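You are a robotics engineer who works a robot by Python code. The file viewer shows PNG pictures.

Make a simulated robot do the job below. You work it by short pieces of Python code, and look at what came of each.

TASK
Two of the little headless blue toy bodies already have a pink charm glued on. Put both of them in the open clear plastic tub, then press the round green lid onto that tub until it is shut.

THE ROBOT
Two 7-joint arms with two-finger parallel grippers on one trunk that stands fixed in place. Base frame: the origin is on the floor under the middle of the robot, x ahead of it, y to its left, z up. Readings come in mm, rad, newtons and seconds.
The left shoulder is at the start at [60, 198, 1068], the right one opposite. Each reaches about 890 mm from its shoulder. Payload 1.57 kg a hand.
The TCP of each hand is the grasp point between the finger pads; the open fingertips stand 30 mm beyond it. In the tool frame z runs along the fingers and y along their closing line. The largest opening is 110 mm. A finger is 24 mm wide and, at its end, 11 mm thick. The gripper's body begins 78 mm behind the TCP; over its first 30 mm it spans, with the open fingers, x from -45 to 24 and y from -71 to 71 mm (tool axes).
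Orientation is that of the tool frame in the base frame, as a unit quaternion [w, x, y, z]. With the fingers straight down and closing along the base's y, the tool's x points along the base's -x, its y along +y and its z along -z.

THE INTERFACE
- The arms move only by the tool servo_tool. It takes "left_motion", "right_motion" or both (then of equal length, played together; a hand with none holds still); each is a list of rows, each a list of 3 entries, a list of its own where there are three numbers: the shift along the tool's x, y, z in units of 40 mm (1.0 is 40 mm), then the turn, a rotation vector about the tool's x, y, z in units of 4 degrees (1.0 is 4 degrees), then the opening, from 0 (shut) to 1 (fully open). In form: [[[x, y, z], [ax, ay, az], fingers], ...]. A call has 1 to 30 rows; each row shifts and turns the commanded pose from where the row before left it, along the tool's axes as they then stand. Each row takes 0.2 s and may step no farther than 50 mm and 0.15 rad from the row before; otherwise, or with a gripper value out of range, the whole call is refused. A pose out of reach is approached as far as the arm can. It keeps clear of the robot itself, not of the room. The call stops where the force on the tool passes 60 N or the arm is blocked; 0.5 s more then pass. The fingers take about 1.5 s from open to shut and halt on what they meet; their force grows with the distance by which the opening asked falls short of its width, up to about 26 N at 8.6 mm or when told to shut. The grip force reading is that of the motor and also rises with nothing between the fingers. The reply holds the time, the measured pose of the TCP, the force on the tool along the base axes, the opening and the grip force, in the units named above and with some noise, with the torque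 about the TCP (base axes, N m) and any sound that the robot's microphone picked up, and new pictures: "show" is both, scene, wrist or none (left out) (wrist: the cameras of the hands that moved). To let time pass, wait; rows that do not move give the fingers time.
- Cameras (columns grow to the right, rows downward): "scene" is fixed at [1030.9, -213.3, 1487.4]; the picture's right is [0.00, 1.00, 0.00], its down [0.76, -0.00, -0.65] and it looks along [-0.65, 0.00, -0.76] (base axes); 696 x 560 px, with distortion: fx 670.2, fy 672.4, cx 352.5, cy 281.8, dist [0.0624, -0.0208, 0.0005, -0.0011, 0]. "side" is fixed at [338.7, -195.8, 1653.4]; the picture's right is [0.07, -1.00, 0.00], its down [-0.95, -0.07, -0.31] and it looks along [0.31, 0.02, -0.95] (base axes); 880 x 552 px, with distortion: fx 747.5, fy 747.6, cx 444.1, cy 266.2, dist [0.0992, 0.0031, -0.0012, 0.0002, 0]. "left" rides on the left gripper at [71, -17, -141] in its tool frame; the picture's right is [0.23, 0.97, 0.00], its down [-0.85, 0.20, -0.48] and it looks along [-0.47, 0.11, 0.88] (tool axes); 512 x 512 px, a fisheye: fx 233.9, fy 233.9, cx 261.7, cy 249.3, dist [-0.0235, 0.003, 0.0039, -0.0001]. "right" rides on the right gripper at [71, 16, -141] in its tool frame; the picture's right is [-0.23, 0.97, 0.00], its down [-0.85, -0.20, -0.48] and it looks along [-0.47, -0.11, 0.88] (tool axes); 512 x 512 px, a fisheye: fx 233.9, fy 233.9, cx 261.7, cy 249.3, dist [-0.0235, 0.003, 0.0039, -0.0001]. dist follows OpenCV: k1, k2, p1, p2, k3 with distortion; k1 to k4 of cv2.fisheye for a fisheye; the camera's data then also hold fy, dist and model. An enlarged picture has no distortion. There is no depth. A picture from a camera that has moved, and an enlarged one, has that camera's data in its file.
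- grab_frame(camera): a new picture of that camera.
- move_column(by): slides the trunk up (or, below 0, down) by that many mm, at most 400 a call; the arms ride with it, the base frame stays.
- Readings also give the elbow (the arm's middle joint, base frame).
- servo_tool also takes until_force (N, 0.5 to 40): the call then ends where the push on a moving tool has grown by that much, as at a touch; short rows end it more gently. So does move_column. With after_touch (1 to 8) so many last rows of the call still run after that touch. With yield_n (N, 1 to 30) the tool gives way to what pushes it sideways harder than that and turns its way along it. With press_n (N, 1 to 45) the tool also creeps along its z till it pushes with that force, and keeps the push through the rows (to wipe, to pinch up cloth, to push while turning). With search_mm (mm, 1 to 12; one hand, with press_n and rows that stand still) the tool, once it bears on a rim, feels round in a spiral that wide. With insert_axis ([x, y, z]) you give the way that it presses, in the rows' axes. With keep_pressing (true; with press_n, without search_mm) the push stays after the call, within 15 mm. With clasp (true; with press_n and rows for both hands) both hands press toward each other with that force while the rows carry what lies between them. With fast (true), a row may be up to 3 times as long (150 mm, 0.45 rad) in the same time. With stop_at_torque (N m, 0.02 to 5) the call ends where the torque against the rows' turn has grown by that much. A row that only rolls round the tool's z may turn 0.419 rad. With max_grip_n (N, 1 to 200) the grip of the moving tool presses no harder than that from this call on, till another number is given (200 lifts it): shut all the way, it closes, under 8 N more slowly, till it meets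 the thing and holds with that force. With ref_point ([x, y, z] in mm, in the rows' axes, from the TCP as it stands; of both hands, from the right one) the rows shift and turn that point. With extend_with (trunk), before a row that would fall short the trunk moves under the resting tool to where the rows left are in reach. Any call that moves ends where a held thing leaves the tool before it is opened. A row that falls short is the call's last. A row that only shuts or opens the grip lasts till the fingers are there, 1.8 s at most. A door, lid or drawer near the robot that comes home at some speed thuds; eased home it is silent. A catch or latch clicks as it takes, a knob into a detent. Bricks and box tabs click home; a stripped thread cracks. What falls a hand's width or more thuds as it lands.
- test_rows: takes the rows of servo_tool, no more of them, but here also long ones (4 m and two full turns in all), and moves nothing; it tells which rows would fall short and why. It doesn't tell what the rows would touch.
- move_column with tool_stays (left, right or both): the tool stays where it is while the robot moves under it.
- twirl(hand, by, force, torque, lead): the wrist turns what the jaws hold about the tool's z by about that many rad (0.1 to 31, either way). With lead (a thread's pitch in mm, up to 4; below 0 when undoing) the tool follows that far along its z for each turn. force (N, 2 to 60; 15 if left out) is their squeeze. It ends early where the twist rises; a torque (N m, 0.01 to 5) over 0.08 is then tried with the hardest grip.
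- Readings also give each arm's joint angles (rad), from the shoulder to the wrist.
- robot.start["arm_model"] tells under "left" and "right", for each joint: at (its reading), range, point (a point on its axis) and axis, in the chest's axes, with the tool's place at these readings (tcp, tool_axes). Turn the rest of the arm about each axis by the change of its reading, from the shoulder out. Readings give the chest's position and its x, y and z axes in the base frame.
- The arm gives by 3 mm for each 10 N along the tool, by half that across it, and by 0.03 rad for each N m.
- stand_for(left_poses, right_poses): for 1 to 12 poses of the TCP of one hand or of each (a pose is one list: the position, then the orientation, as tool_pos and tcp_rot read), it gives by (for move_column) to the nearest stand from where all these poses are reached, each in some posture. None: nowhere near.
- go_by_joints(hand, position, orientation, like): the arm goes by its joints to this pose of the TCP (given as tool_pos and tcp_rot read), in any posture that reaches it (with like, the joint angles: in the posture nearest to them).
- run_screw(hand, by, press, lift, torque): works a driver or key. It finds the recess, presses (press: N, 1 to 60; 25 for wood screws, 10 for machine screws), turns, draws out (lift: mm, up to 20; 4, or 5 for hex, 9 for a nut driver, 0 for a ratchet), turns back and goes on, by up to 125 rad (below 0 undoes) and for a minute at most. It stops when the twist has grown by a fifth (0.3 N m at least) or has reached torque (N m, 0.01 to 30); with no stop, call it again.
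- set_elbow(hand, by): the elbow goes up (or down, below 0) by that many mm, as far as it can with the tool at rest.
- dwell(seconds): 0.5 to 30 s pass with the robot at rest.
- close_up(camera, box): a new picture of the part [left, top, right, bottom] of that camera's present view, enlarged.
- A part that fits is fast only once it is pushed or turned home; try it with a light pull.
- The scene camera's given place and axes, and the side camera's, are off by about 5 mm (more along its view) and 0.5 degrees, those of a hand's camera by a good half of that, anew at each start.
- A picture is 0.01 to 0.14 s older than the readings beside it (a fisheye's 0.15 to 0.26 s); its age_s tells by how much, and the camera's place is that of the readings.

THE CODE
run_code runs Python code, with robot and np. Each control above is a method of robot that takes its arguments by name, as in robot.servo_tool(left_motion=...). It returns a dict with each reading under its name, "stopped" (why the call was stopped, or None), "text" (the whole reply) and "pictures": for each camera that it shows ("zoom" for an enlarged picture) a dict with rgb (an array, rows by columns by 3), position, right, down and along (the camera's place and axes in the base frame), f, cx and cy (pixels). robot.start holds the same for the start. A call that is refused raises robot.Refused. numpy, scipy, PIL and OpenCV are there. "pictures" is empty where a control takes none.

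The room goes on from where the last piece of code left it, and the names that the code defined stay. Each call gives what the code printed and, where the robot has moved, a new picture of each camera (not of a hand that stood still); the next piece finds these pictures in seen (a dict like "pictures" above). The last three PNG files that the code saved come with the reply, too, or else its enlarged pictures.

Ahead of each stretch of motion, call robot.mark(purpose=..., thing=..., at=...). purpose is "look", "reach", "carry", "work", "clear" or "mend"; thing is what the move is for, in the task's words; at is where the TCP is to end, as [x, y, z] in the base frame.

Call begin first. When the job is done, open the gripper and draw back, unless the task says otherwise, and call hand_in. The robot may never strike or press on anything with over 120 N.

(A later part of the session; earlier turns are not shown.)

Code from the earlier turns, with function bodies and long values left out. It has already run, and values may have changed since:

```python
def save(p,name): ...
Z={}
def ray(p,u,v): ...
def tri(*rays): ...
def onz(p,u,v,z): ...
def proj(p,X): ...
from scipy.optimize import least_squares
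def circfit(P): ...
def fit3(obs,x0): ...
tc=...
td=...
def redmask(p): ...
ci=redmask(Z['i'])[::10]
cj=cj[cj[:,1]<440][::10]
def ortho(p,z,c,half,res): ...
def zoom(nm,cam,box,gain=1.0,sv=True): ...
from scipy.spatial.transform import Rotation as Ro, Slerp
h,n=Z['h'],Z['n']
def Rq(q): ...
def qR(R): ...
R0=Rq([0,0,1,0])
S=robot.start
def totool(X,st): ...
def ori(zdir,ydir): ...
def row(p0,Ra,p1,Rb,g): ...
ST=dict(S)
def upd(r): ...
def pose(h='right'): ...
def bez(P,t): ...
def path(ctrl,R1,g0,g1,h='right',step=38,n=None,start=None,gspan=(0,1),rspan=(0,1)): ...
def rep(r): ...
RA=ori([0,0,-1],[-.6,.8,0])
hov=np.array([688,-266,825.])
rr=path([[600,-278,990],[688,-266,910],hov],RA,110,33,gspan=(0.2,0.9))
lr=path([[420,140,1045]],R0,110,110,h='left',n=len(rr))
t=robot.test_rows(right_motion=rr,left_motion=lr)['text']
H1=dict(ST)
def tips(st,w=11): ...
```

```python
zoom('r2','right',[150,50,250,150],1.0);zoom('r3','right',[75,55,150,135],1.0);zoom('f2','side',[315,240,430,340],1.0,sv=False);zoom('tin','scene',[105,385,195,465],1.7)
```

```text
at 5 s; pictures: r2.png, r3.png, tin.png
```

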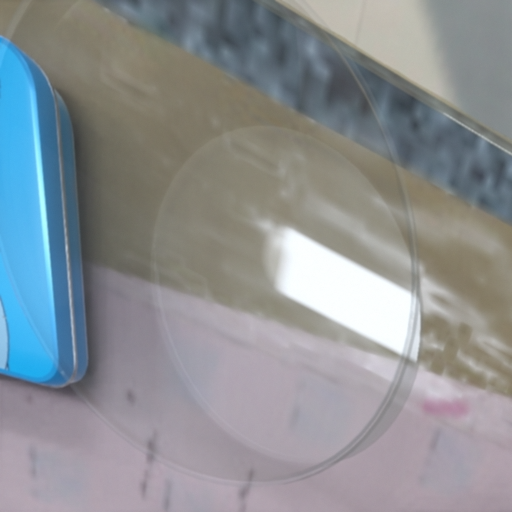

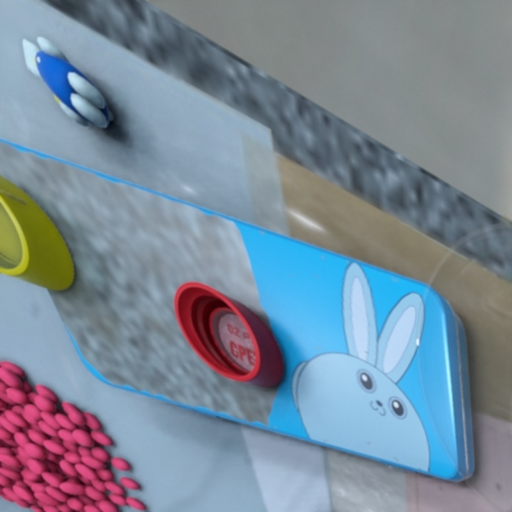

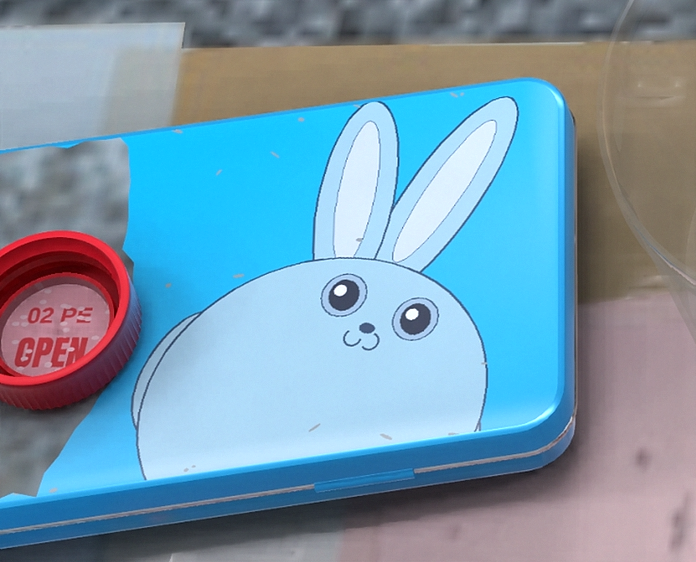

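```python
CAM={}
for k in 'a c f g h i t1 f2'.split(): CAM[k]='side'
for k in 'b d e j k l n s1 tin'.split(): CAM[k]='scene'
for k in 'm r1 r2 r3'.split(): CAM[k]='right'
OBS={ 'charmA':[('a',402,343),('b',422,210),('r1',217.5,214)],
'charmB':[('a',501,190),('b',301,401)],
'bodyA':[('a',391,388),('b',437,174),('r1',236,184)],
'bodyB':[('a',527,217),('b',267,391)],
'handA':[('a',398,384),('b',428,142),('r1',235,185)],
'footB1':[('a',533,252),('b',265,335),('r1',95,248)],
'footB2':[('a',561,237),('b',232,353),('r1',71,252)],
'handB1':[('a',490,238),('b',313,361)],'handB2':[('a',554,189),('b',235,414)],
'neckB':[('a',492,169),('b',306,468)],
'footA1':[('a',344,383),('b',487,184)],'footA2':[('a',352,401),('b',479,147)],'neckA':[('a',461,369),('b',354,195)],
'pink':[('c',196,282),('d',553,367),('r2',445,408)],
'dot':[('c',530,177),('d',144,509),('r2',130,397)],
'eye1':[('c',684,220),('tin',415.5,319),('r3',398,408.5)],
'eye2':[('c',732.5,239),('tin',344,295),('r3',366.5,381)],
'ref':[('h',340,283),('n',458,240)],
'lidc':[('f',441,270),('e',346,285)],
}
FING=[('r1',H1,'right',1,1,330,198),('r1',H1,'right',1,-1,132,242),('r1',H1,'right',-1,-1,164,345),
('s1',H1,'right',-1,1,474,197),('s1',H1,'right',-1,-1,296,323),('t1',H1,'right',1,1,418,318),
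('m',S,'right',1,1,82,143),('m',S,'right',-1,1,92,278),('l',S,'right',-1,1,562,375),('l',S,'right',-1,-1,188,377),
('k',S,'left',-1,1,478,448),('k',S,'left',-1,-1,118,450)]
CI={'scene':0,'side':1,'right':2}
def corr(k,x=None):
    x=XB if x is None else x
    p=Z[k];c=x[6*CI[CAM[k]]:][:6]
    M=np.c_[p['right'],p['down'],p['along']];M2=M@Ro.from_rotvec(np.radians(c[3:])).as_matrix()
    q=dict(p);q.update(position=np.array(p['position'])+M@c[:3],right=M2[:,0],down=M2[:,1],along=M2[:,2]);return q
def perr(q,X,u,v):
    z=(X-q['position'])@q['along'];return (proj(q,X)[0]-[u,v])*z/q['f']
def bundle(verbose=True):
    global XB,PT
    names=list(OBS);P0=np.array([tri(*[ray(Z[k],u,v) for k,u,v in OBS[nm]])[0] for nm in names])
    def res(x):
        C={k:corr(k,x) for k in CAM};o=[]
        for k,st,h,sx,sy,u,v in FING:
            X=np.array(st[h+'_tool_pos'])+Rq(st[h+'_tcp_rot']).apply([sx*x[18],sy*(st[h+'_opening']/2+x[19]),30+x[20]])
            o+=list(perr(C[k],X,u,v)/0.5)
        for i,nm in enumerate(names):
            for k,u,v in OBS[nm]: o+=list(perr(C[k],x[21+3*i:24+3*i],u,v)/0.3)
        o+=list(x[:18]/np.array([4,4,8,.4,.4,.4]*2+[2,2,4,.25,.25,.25]));o+=[(x[18]-11)/2,x[19]/1,x[20]/0.5]
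        return np.array(o)
    s=least_squares(res,np.r_[np.zeros(18),11,0,0,P0.ravel()]);XB=s.x
    PT={nm:XB[21+3*i:24+3*i] for i,nm in enumerate(names)}
    if verbose:
        print(XB[:18].reshape(3,6).round(2),XB[18:21].round(2));print('fing',(s.fun[:2*len(FING)]*.5).round(1));print('max',np.abs(s.fun[2*len(FING):-21]).max()*.3)
        for nm in names: print(nm,PT[nm].round(1))
bundle()
tr2=[(322,25),(372,110),(410,215),(418,290),(395,400),(340,458),(250,484),(160,462),(78,393),(20,300)]
print('tub',fit3([(corr('c'),tc),(corr('d'),td),(corr('r2'),tr2)],[613,-365,790,44]))
print('dish',fit3([(corr('i'),ci),(corr('j'),cj)],[750,-210,770,120]))
```

```text
[[-2.96 -4.57  6.15  0.2  -0.04  0.21]
 [-1.28 -1.4  -2.44  0.08  0.24  0.23]
 [-1.06 -0.04 -1.09  0.12 -0.17  0.15]] [10.95  0.9   0.05]
fing [-0.1 -0.6 -0.  -0.6  0.1  0.1  0.3  0.2 -0.1 -0.3 -0.7 -0.2 -0.7  0.6
 -0.3  0.3  0.4 -0.2  0.2 -0.2 -0.2 -0.1 -0.5 -0. ]
max 0.23801876189827967
charmA [ 690.4 -271.5  766.1]
charmB [ 718.  -286.7  766.7]
bodyA [ 683.7 -270.1  763.1]
bodyB [ 715.1 -291.7  763.1]
handA [ 682.  -270.9  769.5]
footB1 [ 708.  -292.4  765.2]
footB2 [ 710.7 -296.8  765.6]
handB1 [ 710.9 -285.6  763.2]
handB2 [ 719.3 -295.6  765.5]
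neckB [ 724.6 -286.   759.9]
footA1 [ 684.5 -262.8  761.7]
footA2 [ 680.4 -263.9  764.6]
neckA [ 687.2 -281.3  764.2]
pink [ 613.8 -314.2  751.7]
dot [ 650.1 -406.2  751.9]
eye1 [ 634.1 -443.3  770.5]
eye2 [ 629.5 -456.2  770.5]
ref [ 584.5 -561.1  757.9]
lidc [600.4 -90.9 758.5]
tub (array([ 610.39, -365.39,  805.41,   44.22]), np.float64(0.72))
dish (array([ 755.39, -211.76,  790.49,  120.26]), np.float64(1.04))
at 5 s; pictures: none, as the robot has not moved
```

```python
tg=np.array([688.4,-268.3,797.])
robot.mark(purpose='reach',thing='blue toy body with a pink charm',at=tg.tolist())
rep(robot.servo_tool(right_motion=path([tg],RA,33,30,n=6,gspan=(0,0.1)),until_force=3))
H2=dict(ST)
zoom('r4','right',[210,170,320,280],1.3);zoom('s2','scene',[262,430,352,515],2.2);zoom('t2','side',[470,195,560,265],1.5)
CAM.update(r4='right',s2='scene',t2='side')
for k in('r4','s2','t2'): print(k,proj(corr(k),tips(ST)).round(0).tolist())
print(proj(corr('r4'),[PT['bodyA'],PT['handA'],PT['charmA']]))
```

```text
{'stopped': None, 'clock': 6.5, 'right_tool_pos': [688.7, -266.9, 795.5], 'right_tcp_rot': [0.001, -0.319, 0.948, -0.001], 'right_wrist_force': [0.3, 0.2, 0.1], 'right_moment': [-0.04, 0.01, 0.02], 'right_opening': 30.2, 'right_finger_force': 0.0, 'right_joint angles': [0.234, 1.241, 0.344, 0.679, -0.707, 1.271, -0.545], 'chest position': [2.2, -0.2, 1068.4]}
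r4 [[309.0, 199.0], [333.0, 310.0], [143.0, 237.0], [176.0, 344.0]]
s2 [[392.0, 200.0], [467.0, 295.0], [246.0, 300.0], [320.0, 399.0]]
t2 [[415.0, 374.0], [337.0, 268.0], [567.0, 278.0], [488.0, 173.0]]
[[235.43392087 238.31850132]
 [234.85865931 241.53588466]
 [213.28772591 273.14393416]]
at 7 s; pictures: scene, right, side, r4.png, s2.png, t2.png
```

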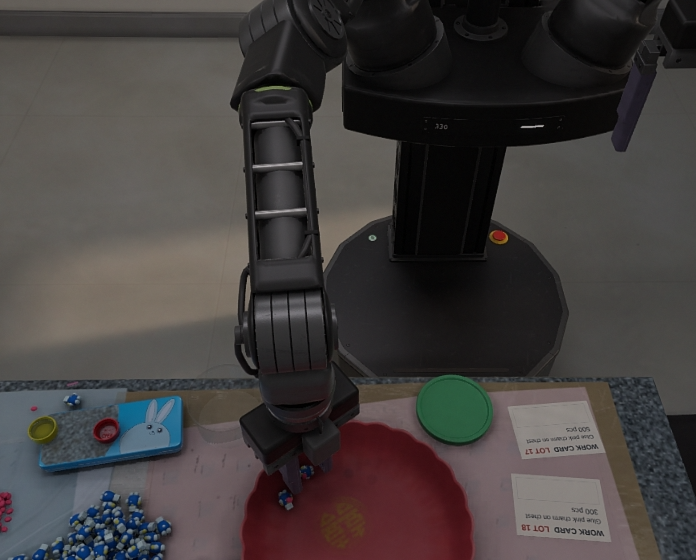

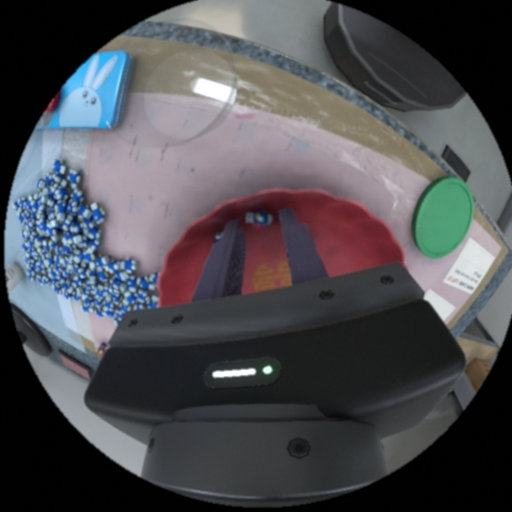

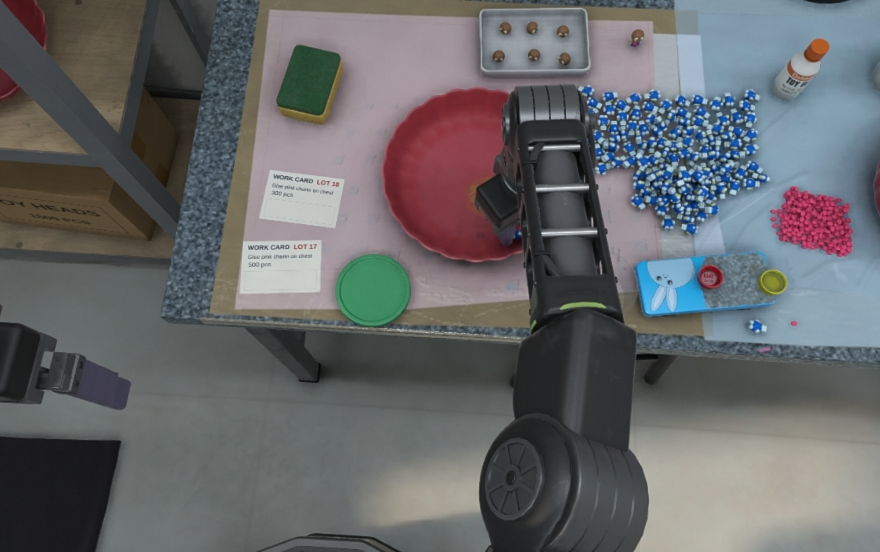

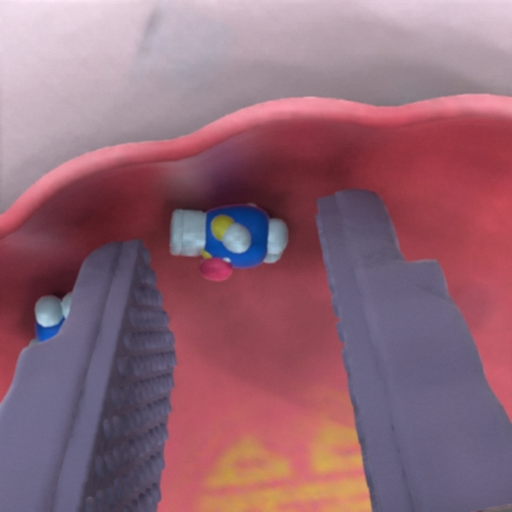

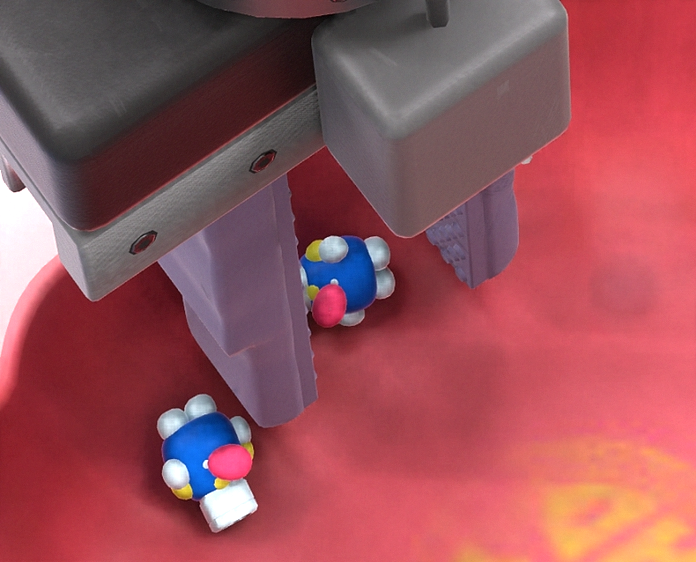

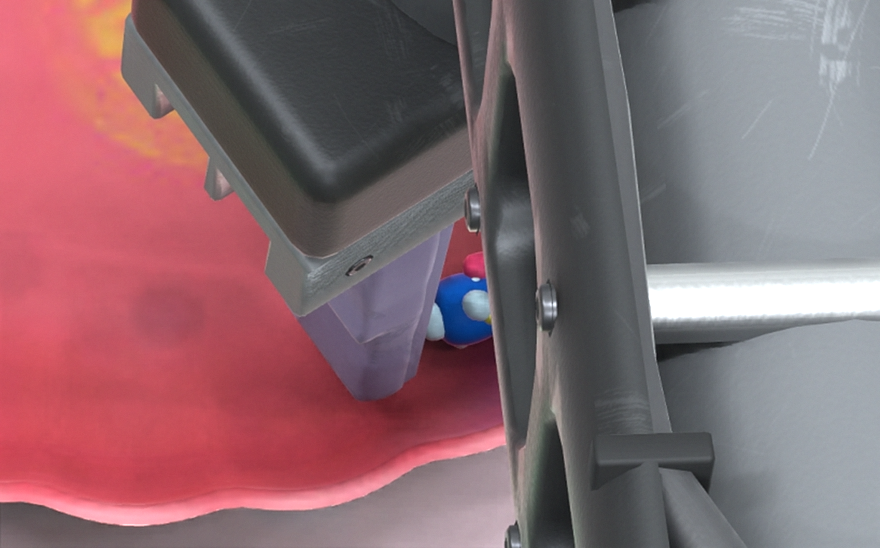

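```python
OBS['charmA'].append(('r4',216,269));OBS['bodyA'].append(('r4',237,236));OBS['handA'].append(('r4',236,238));OBS['footB2'].append(('r4',49,310))
FING+=[('r4',H2,'right',1,1,318,200),('r4',H2,'right',1,-1,144,240),('r4',H2,'right',-1,-1,175,343),('s2',H2,'right',-1,1,471,289),('s2',H2,'right',-1,-1,318,399),('t2',H2,'right',1,1,416,376)]
bundle()
def apply_rows(start,rows):
    p,R=start
    for s,a,g in rows:
        p=p+R.apply(np.array(s)*40);R=R*Ro.from_rotvec(np.radians(np.array(a)*4))
    return p,R
CMD=(hov+tg-np.array(H1['right_tool_pos']),pose()[1])
def go(ctrl,R1,g0,g1,kw={},extra=[],**k):
    global CMD
    rows=path(ctrl,R1,g0,g1,start=CMD,**k)+extra
    r=robot.servo_tool(right_motion=rows,**kw);rep(r)
    CMD=apply_rows(CMD,rows) if r['stopped'] is None else pose()
    return r
def still(g,n=1): return [[[0,0,0],[0,0,0],g/110]]*n
tg=PT['bodyA']+[4.3,1.3,27.6];print(tg)
robot.mark(purpose='reach',thing='blue toy body with a pink charm',at=tg.tolist())
r=go([tg],RA,30,30,n=4,kw=dict(until_force=2))
```

```text
[[-2.27 -5.63  5.75  0.11 -0.09  0.21]
 [-1.55 -2.05 -3.48  0.01  0.25  0.2 ]
 [-2.27  0.44 -1.17  0.27  0.09  0.28]] [10.97  0.81  0.08]
fing [ 0.1 -0.6  0.4 -0.5  0.5  0.2  0.3  0.  -0.  -0.6 -0.6 -0.5 -0.6  0.5
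 -0.2  0.3  0.3 -0.2  0.4 -0.2 -0.4 -0.1 -0.5  0.  -0.4 -0.4 -0.6 -0.3
 -0.4  0.3 -0.1  0.3 -0.3  0.1 -0.9 -0.2]
max 0.40740808672361556
charmA [ 690.3 -271.6  765.2]
charmB [ 718.  -286.8  766. ]
bodyA [ 683.6 -270.2  762.3]
bodyB [ 715.1 -291.8  762.3]
handA [ 681.9 -271.   768.7]
footB1 [ 708.  -292.5  764.5]
footB2 [ 710.6 -296.9  764.6]
handB1 [ 710.9 -285.7  762.4]
handB2 [ 719.3 -295.7  764.7]
neckB [ 724.6 -286.1  759.1]
footA1 [ 684.5 -262.8  760.9]
footA2 [ 680.3 -264.   763.8]
neckA [ 687.2 -281.4  763.4]
pink [ 613.7 -314.4  750.9]
dot [ 650.1 -406.6  751.2]
eye1 [ 634.1 -443.7  769.9]
eye2 [ 629.4 -456.7  769.8]
ref [ 584.5 -561.8  757.2]
lidc [600.2 -90.7 757.6]
[ 687.94329751 -268.85631351  789.94720862]
{'stopped': "stopped in row 4 (right hand): the force on the tool changed by as much as was asked; the commanded pose now lies on the row's line, as far along as the tool got", 'clock': 8.1, 'right_tool_pos': [689.2, -266.2, 792.0], 'right_tcp_rot': [-0.004, -0.317, 0.948, 0.002], 'right_wrist_force': [0.4, -0.4, 1.0], 'right_moment': [0.0, 0.0, 0.02], 'right_opening': 30.1, 'right_finger_force': 0.0, 'right_joint angles': [0.23, 1.262, 0.342, 0.644, -0.705, 1.288, -0.557], 'chest position': [2.1, -0.2, 1068.4]}
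at 8 s; pictures: scene, right, side
```

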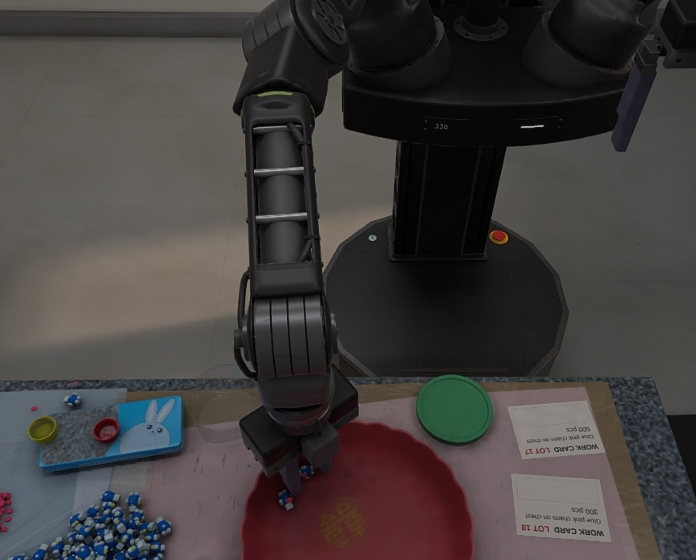

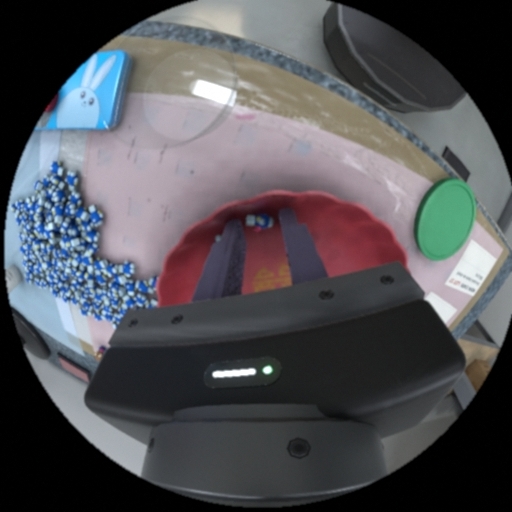

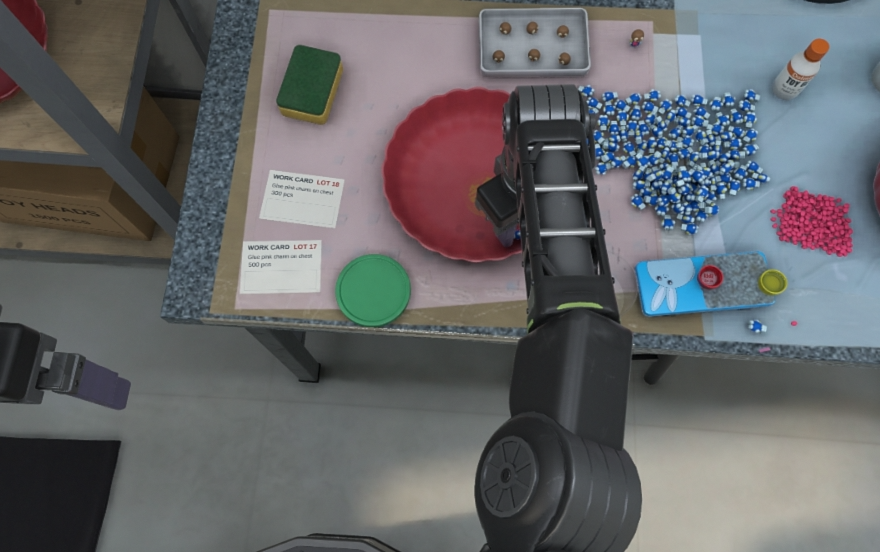

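```python
zoom('r5','right',[210,170,320,280],1.3);zoom('s3','scene',[262,430,352,515],2.2);zoom('t3','side',[470,195,560,265],1.5)
CAM.update(r5='right',s3='scene',t3='side')
for k in('r5','s3','t3'): print(k,proj(corr(k),tips(ST)).round(0).tolist())
print(proj(corr('r5'),[PT['bodyA'],PT['handA'],PT['charmA']]))
for k in ('bodyA','neckA','footA1','footA2'): print(k,totool(PT[k],ST).round(1))
```

```text
r5 [[321.0, 210.0], [344.0, 320.0], [156.0, 247.0], [187.0, 353.0]]
s3 [[397.0, 208.0], [472.0, 304.0], [253.0, 308.0], [326.0, 407.0]]
t3 [[408.0, 378.0], [331.0, 272.0], [559.0, 283.0], [481.0, 179.0]]
[[243.36278911 251.69734385]
 [243.18491384 254.64632714]
 [221.33156403 286.32029118]]
bodyA [ 6.6 -0.  29.7]
neckA [ 10.6 -11.1  28.6]
footA1 [ 1.6  5.3 31.2]
footA2 [ 5.6  6.9 28.3]
at 8 s; pictures: r5.png, s3.png, t3.png
```

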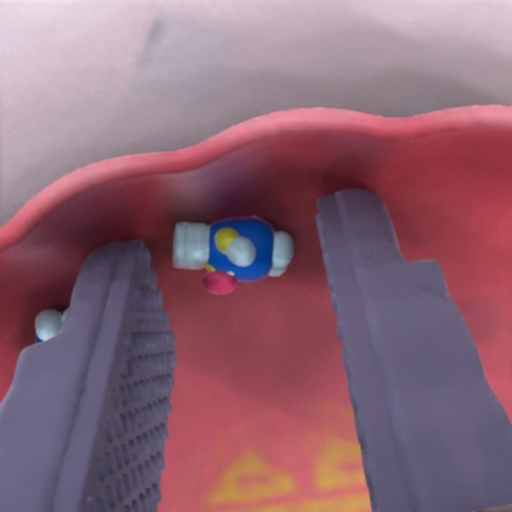

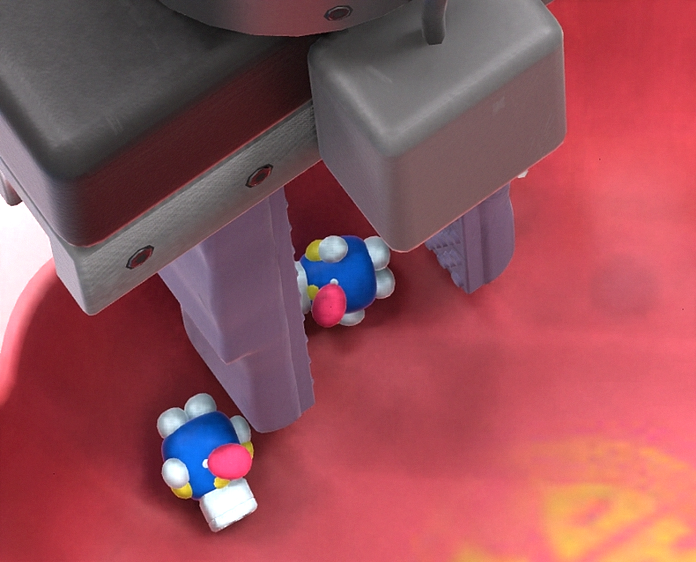

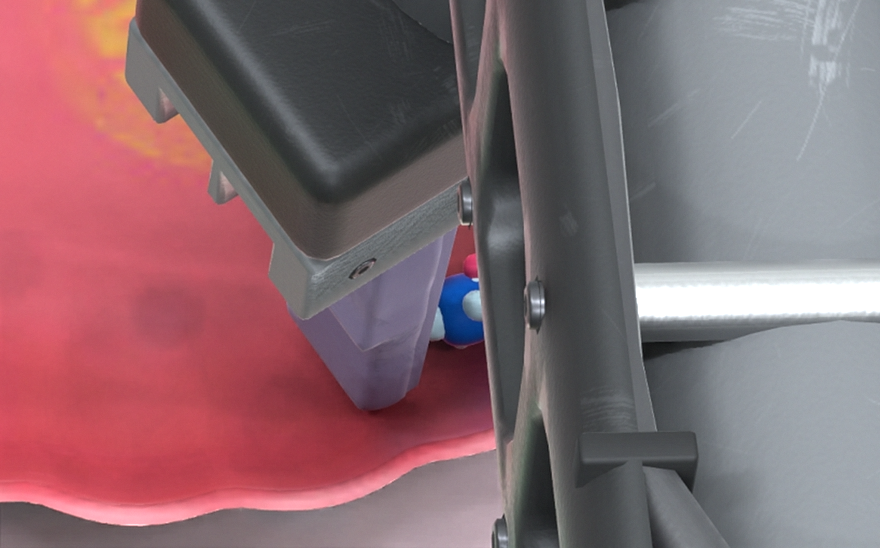

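```python
robot.mark(purpose='reach',thing='blue toy body with a pink charm',at=[689.5,-266,790.8])
rows=[[[-0.4/40,0,0.6/40],[0,0,0],26.5/110],[[-0.4/40,0,0.6/40],[0,0,0],26.5/110]]+still(0,2)
rep(robot.servo_tool(right_motion=rows,max_grip_n=6));CMD=pose()
zoom('r6','right',[210,170,320,280],1.3);zoom('s4','scene',[262,430,352,515],2.2)
```

```text
{'stopped': None, 'clock': 9.6, 'right_tool_pos': [688.7, -266.5, 791.7], 'right_tcp_rot': [-0.002, -0.318, 0.948, 0.0], 'right_wrist_force': [-0.4, -0.9, 0.5], 'right_moment': [-0.03, 0.01, 0.03], 'right_opening': 23.0, 'right_finger_force': 4.9, 'right_joint angles': [0.23, 1.264, 0.34, 0.646, -0.705, 1.281, -0.557], 'chest position': [2.1, -0.2, 1068.4]}
at 10 s; pictures: scene, right, side, r6.png, s4.png
```

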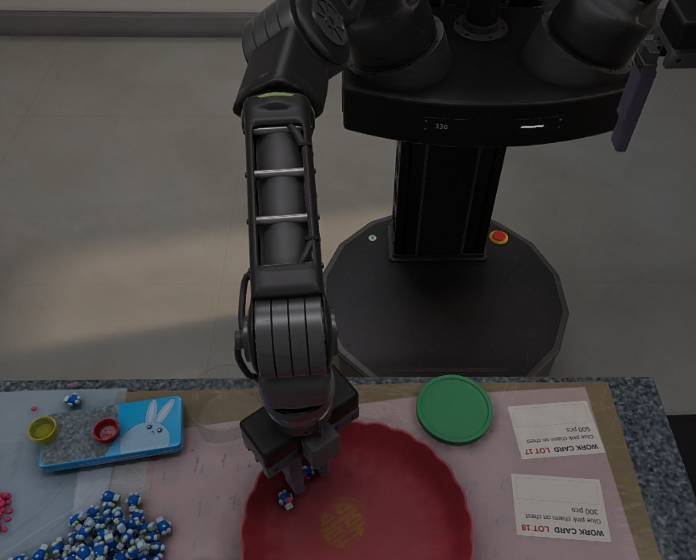

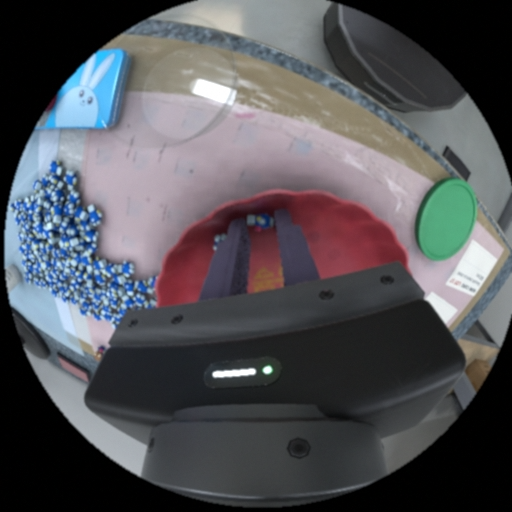

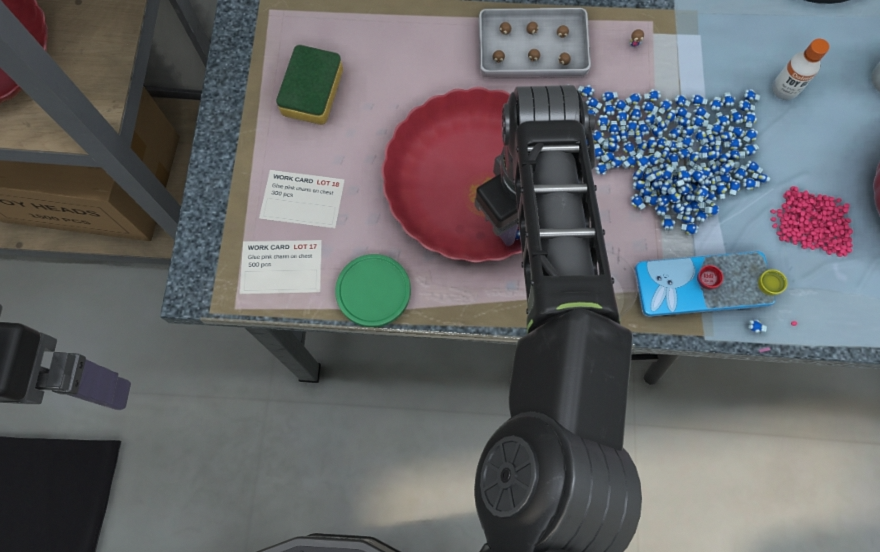

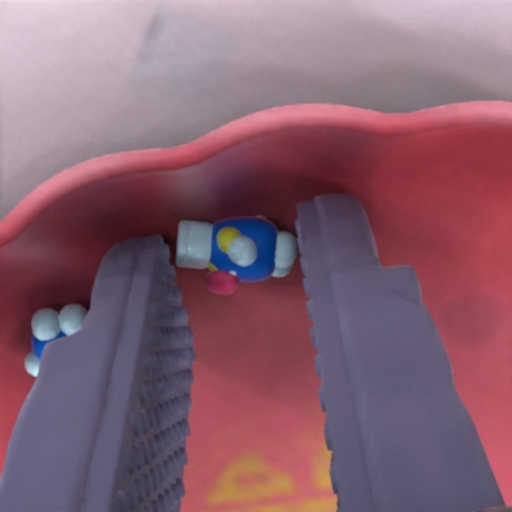

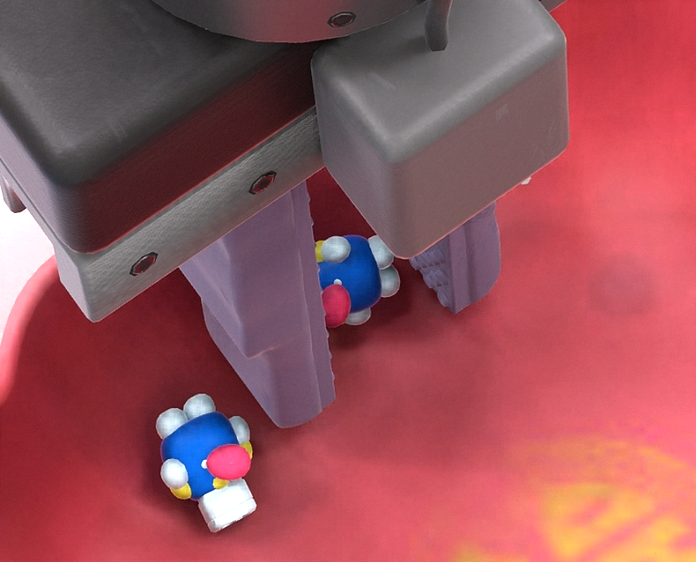

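```python
TUB=np.array([610.3,-365.6,804.6])
tg=np.array([TUB[0],TUB[1],846])
robot.mark(purpose='carry',thing='blue toy body with a pink charm',at=[TUB[0],TUB[1],794])
p0=CMD[0]
r=go([p0+[0,0,60],p0+[0,0,90],[TUB[0]+10,TUB[1]+12,885],[TUB[0],TUB[1],875],tg],RA,0,0,n=13)
H3=dict(ST)
zoom('r7','right',[180,140,340,300],1.2);zoom('s5','scene',[175,340,290,460],2.0);CAM.update(r7='right',s5='scene')
print(proj(corr('s5'),tips(ST)).round(0).tolist())
```

```text
{'stopped': None, 'clock': 12.5, 'right_tool_pos': [609.4, -365.1, 845.5], 'right_tcp_rot': [-0.001, -0.314, 0.949, 0.002], 'right_wrist_force': [-0.5, 0.0, -0.5], 'right_moment': [0.02, -0.02, 0.01], 'right_opening': 23.0, 'right_finger_force': 4.8, 'right_joint angles': [0.459, 0.841, 0.333, 1.183, -0.651, 1.145, -0.604], 'chest position': [1.9, -0.6, 1068.4]}
[[325.0, 184.0], [370.0, 245.0], [244.0, 232.0], [288.0, 294.0]]
at 13 s; pictures: scene, right, side, r7.png, s5.png
```

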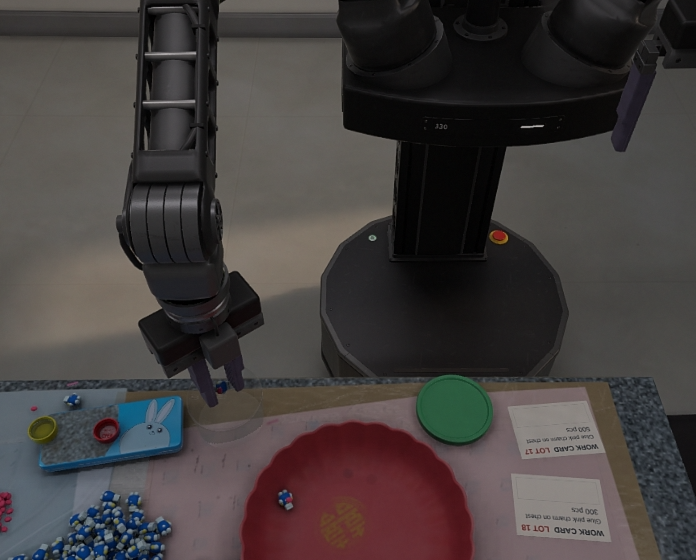

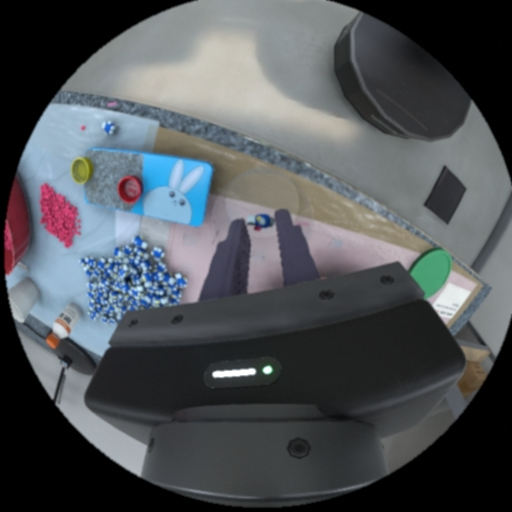

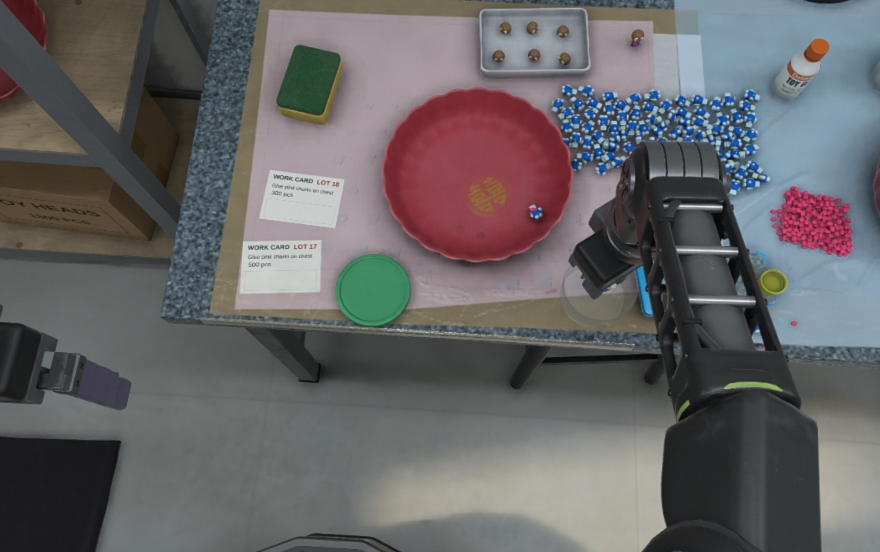

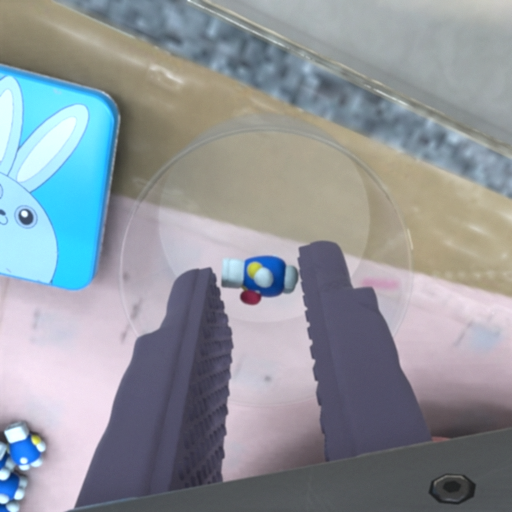

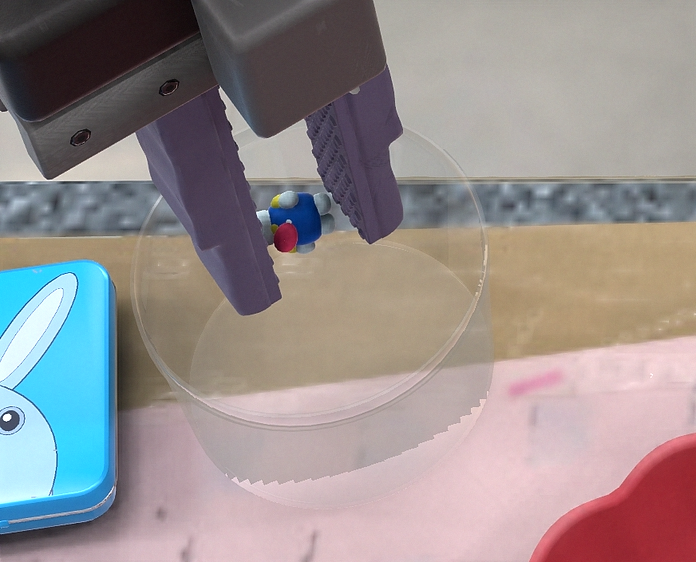

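```python
zoom('a2','side',[490,185,560,255]);zoom('b2','scene',[260,450,330,520],1.8);CAM.update(a2='side',b2='scene')
tg=np.array([TUB[0],TUB[1],792.5])
robot.mark(purpose='carry',thing='blue toy body with a pink charm',at=tg.tolist())
r=go([tg],RA,0,0,n=7)
if r['stopped'] is None and np.linalg.norm(r['right_wrist_force'])<2.5:
    robot.mark(purpose='clear',thing='blue toy body with a pink charm',at=tg.tolist())
    rep(robot.servo_tool(right_motion=still(29,2)))
zoom('r8','right',[180,140,340,300],1.2)
```

```text
{'stopped': None, 'clock': 14.2, 'right_tool_pos': [609.0, -366.5, 790.7], 'right_tcp_rot': [-0.001, -0.314, 0.949, 0.002], 'right_wrist_force': [0.4, -0.3, -0.7], 'right_moment': [0.01, 0.05, -0.01], 'right_opening': 23.0, 'right_finger_force': 5.2, 'right_joint angles': [0.469, 0.929, 0.3, 1.182, -0.672, 1.052, -0.595], 'chest position': [1.9, -0.6, 1068.4]}
{'stopped': None, 'clock': 15.2, 'right_tool_pos': [609.5, -365.9, 792.1], 'right_tcp_rot': [-0.001, -0.314, 0.949, 0.002], 'right_wrist_force': [-0.6, -0.7, 0.9], 'right_moment': [-0.03, 0.02, 0.0], 'right_opening': 28.9, 'right_finger_force': 0.1, 'right_joint angles': [0.469, 0.927, 0.3, 1.182, -0.67, 1.056, -0.595], 'chest position': [1.9, -0.6, 1068.4]}
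at 15 s; pictures: scene, right, side, a2.png, b2.png, r8.png
```

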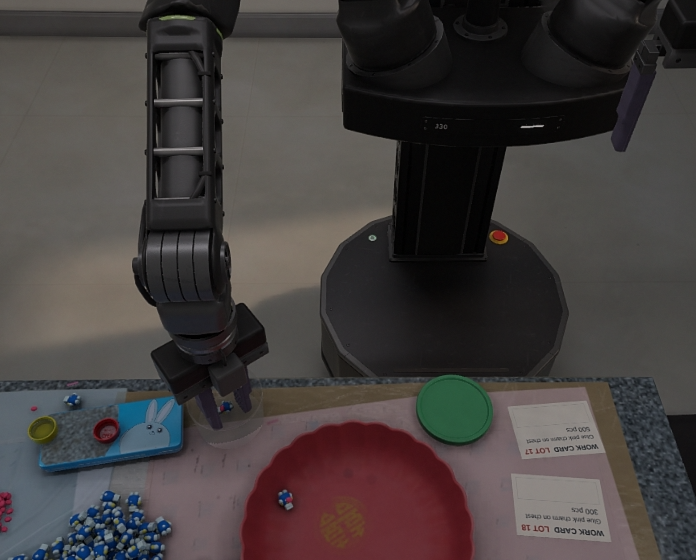

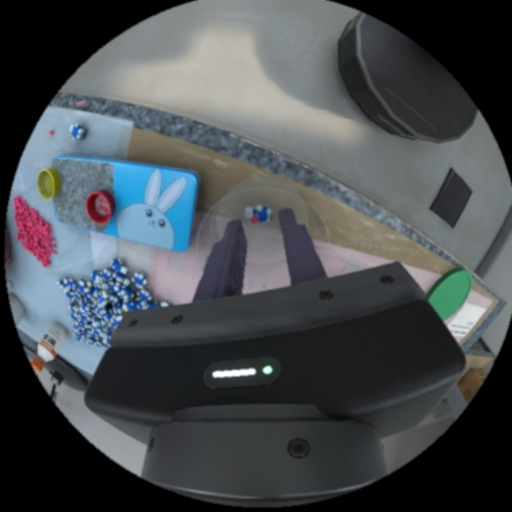

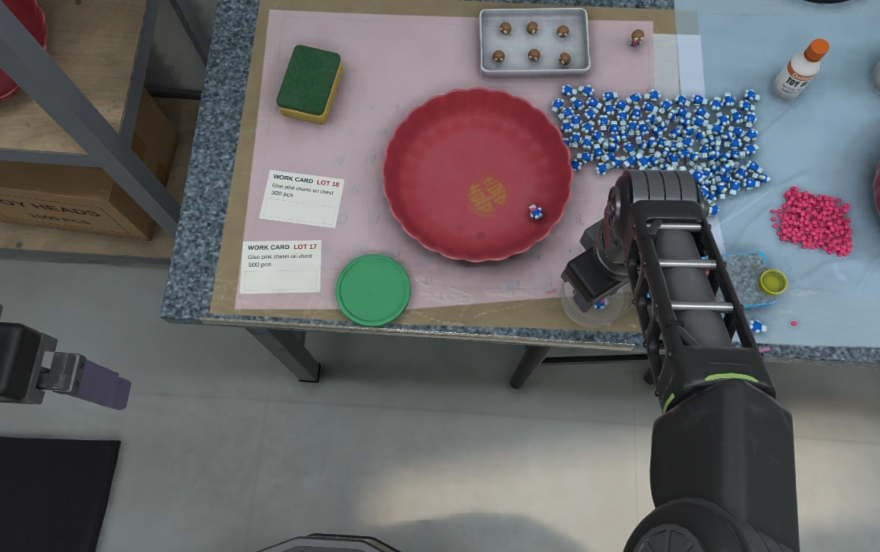

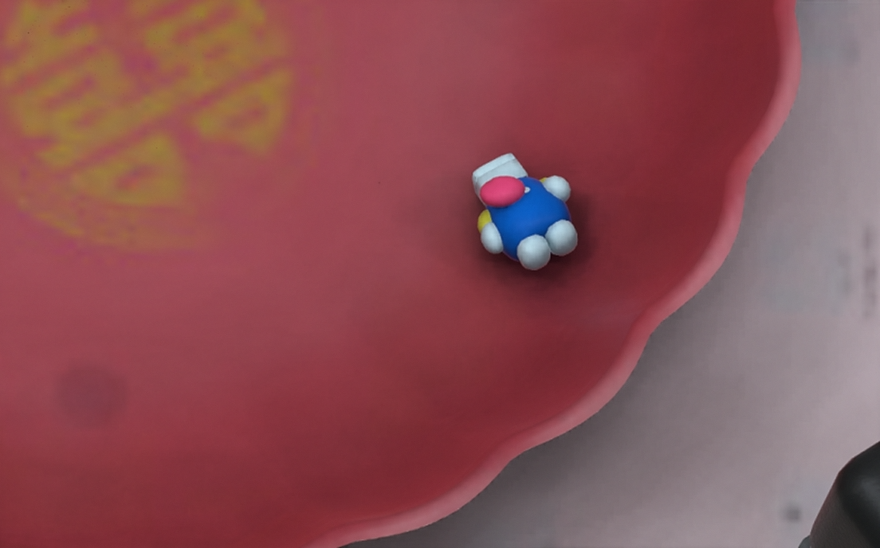

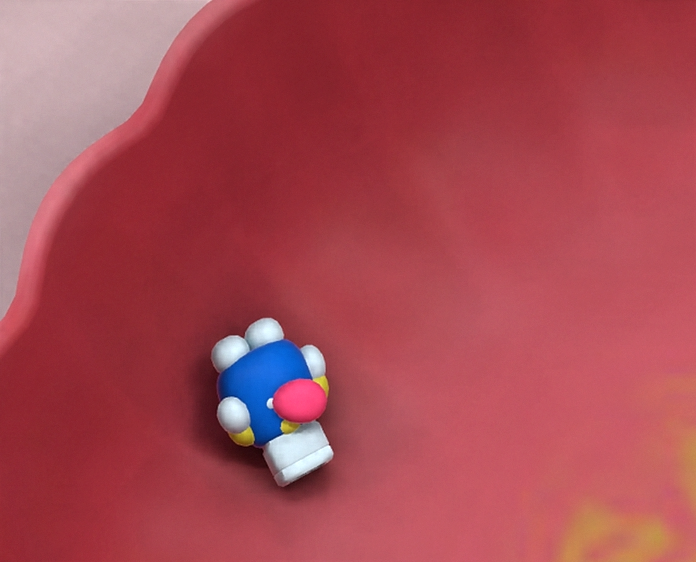

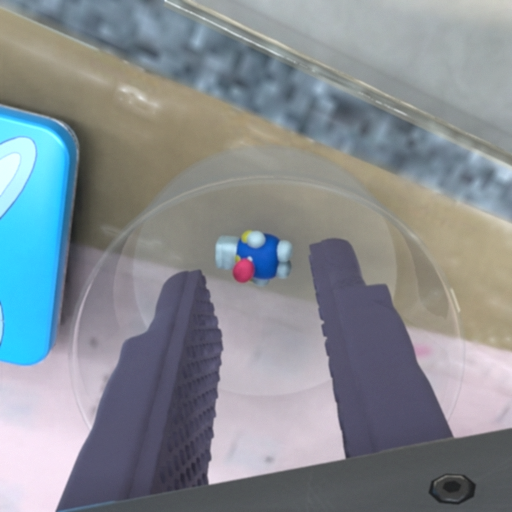

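```python
H4=dict(ST);CAM['r8']='right'
RB=ori([np.sin(np.radians(6)),0,-np.cos(np.radians(6))],[-.83,.56,0])
tipB=np.array([717.3,-288.1,760.3]);gB=tipB-RB.apply([0,0,30])
hovB=gB+[0,0,14]
def clear_tub(rows,start,below=0):
    p,R=start;best=1e9
    for rw in rows:
        p2,R2=apply_rows((p,R),[rw]);g=max(rw[2]*110,24)/2
        for s in np.linspace(0,1,6):
            P=p+(p2-p)*s+R2.apply([[sx*12,sy*(g+t),z] for sx in(-1,1) for sy in(-1,1) for t,z in((0,30+below),(12,30),(12,15),(16,0),(17,-15))])
            rr=np.linalg.norm(P[:,:2]-TUB[:2],axis=1)
            best=min(best,np.hypot(rr-43.5,np.maximum(P[:,2]-TUB[2],0)).min())
        p,R=p2,R2
    return best
p0=CMD[0]
ctrl=[p0+[0,0,60],p0+[0,0,85],p0+[0,0,100],hovB+[-20,-10,80],hovB+[0,0,50],hovB]
rows=path(ctrl,RB,29,26,start=CMD,n=14,rspan=(0.3,0.9),gspan=(0.5,0.55))
t=robot.test_rows(right_motion=rows)['text'];c=clear_tub(rows,CMD);print(t,c)
print(np.array([apply_rows(CMD,rows[:i+1])[0] for i in range(len(rows))]).round(0))
if 'every row' in t and c>5:
    robot.mark(purpose='reach',thing='second blue toy body with a pink charm',at=gB.tolist())
    r=go(ctrl,RB,29,26,n=14,rspan=(0.3,0.9),gspan=(0.5,0.55));H5=dict(ST)
    zoom('r9','right',[210,170,320,280],1.3);zoom('s6','scene',[245,455,335,540],2.2);CAM.update(r9='right',s6='scene')
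    print(CMD[0]);
    for k in('r9','s6'): print(k,proj(corr(k),tips(ST)).round(0).tolist())
    print(proj(corr('r9'),[PT[k] for k in('bodyB','footB1','footB2','charmB')]))
```

```text
every row is in reach 10.212112436764864
[[ 610. -366.  796.]
 [ 610. -366.  806.]
 [ 610. -366.  821.]
 [ 611. -365.  840.]
 [ 616. -361.  861.]
 [ 631. -350.  875.]
 [ 651. -334.  876.]
 [ 670. -319.  872.]
 [ 688. -306.  862.]
 [ 702. -296.  848.]
 [ 710. -290.  832.]
 [ 713. -288.  817.]
 [ 714. -288.  808.]
 [ 714. -288.  804.]]
{'stopped': None, 'clock': 18.6, 'right_tool_pos': [713.5, -288.6, 803.3], 'right_tcp_rot': [0.046, -0.465, 0.884, -0.024], 'right_wrist_force': [0.6, -0.2, -0.5], 'right_moment': [-0.02, 0.03, -0.03], 'right_opening': 25.8, 'right_finger_force': 0.1, 'right_joint angles': [0.265, 1.239, 0.368, 0.648, -0.733, 1.192, -0.904], 'chest position': [2.2, -0.3, 1068.4]}
[ 714.1641461  -288.1         804.13565686]
r9 [[304.0, 198.0], [328.0, 309.0], [161.0, 230.0], [192.0, 338.0]]
s6 [[325.0, 178.0], [430.0, 246.0], [227.0, 296.0], [333.0, 367.0]]
[[242.79499076 227.64810727]
 [264.65669252 204.82218803]
 [237.6157054  199.23514316]
 [250.38307505 262.90824726]]
at 19 s; pictures: scene, right, side, r9.png, s6.png
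```

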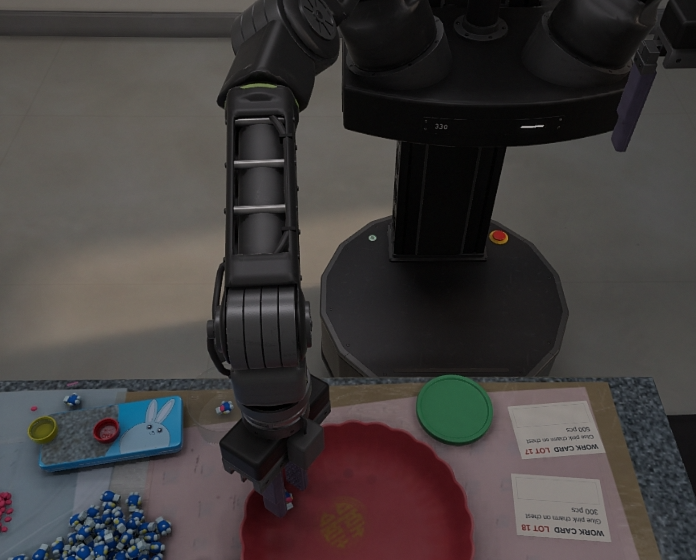

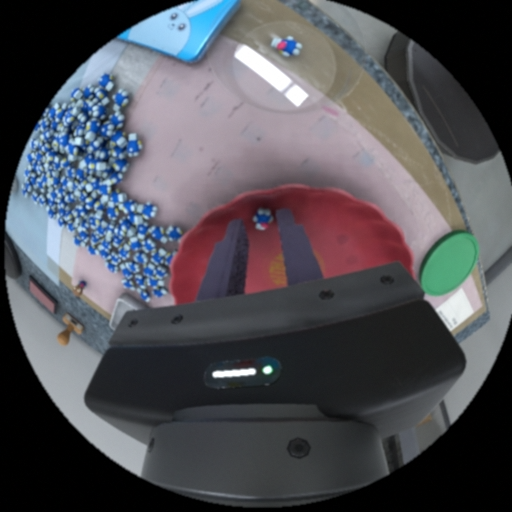

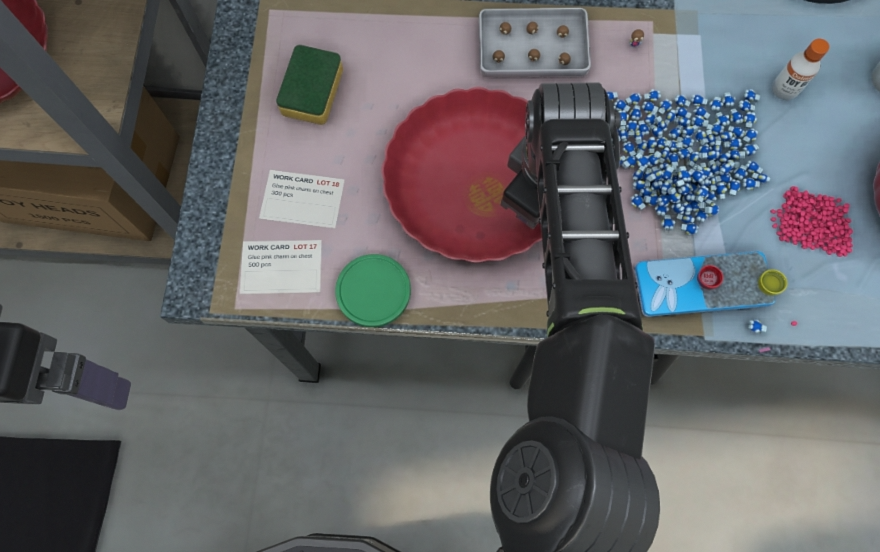

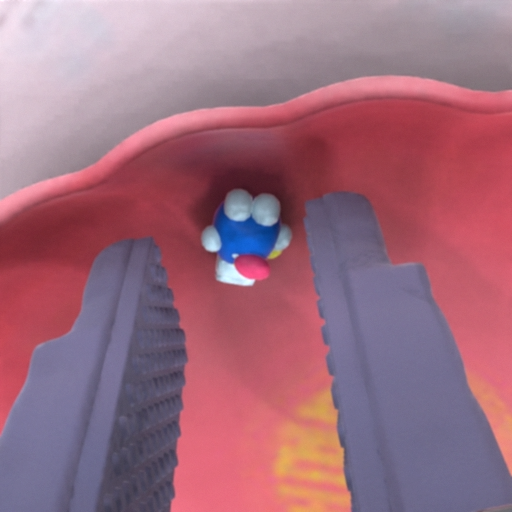

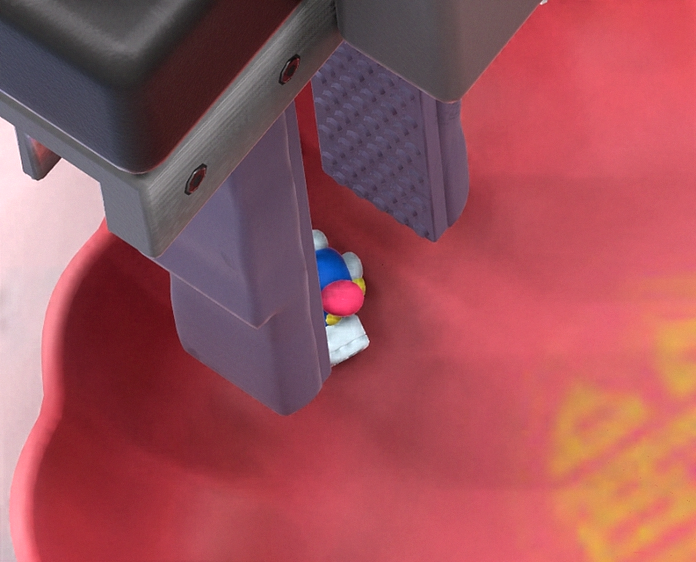

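```python
robot.mark(purpose='reach',thing='second blue toy body with a pink charm',at=gB.tolist())
r=go([gB+[0,0,0.3]],RB,26,26,n=6,kw=dict(until_force=2))
print(totool(PT['bodyB'],ST))
if ST['right_tool_pos'][2]<792.5:
    rep(robot.servo_tool(right_motion=still(0,2),max_grip_n=6))
zoom('r10','right',[210,170,320,280],1.3);zoom('s7','scene',[245,455,335,540],2.2)
```

```text
{'stopped': None, 'clock': 20.2, 'right_tool_pos': [716.3, -288.4, 790.2], 'right_tcp_rot': [0.047, -0.464, 0.884, -0.025], 'right_wrist_force': [-0.2, -0.4, 1.8], 'right_moment': [-0.05, 0.0, 0.0], 'right_opening': 25.8, 'right_finger_force': 0.0, 'right_joint angles': [0.265, 1.271, 0.363, 0.621, -0.735, 1.182, -0.911], 'chest position': [2.0, -0.2, 1068.4]}
[ 5.15108223  1.54551439 27.59513635]
{'stopped': None, 'clock': 21.5, 'right_tool_pos': [715.7, -288.3, 789.4], 'right_tcp_rot': [0.044, -0.466, 0.883, -0.025], 'right_wrist_force': [-0.5, 0.2, 0.9], 'right_moment': [0.02, -0.01, 0.0], 'right_opening': 16.7, 'right_finger_force': 8.0, 'right_joint angles': [0.26, 1.285, 0.363, 0.593, -0.733, 1.194, -0.922], 'chest position': [2.1, -0.3, 1068.4]}
at 22 s; pictures: scene, right, side, r10.png, s7.png
```

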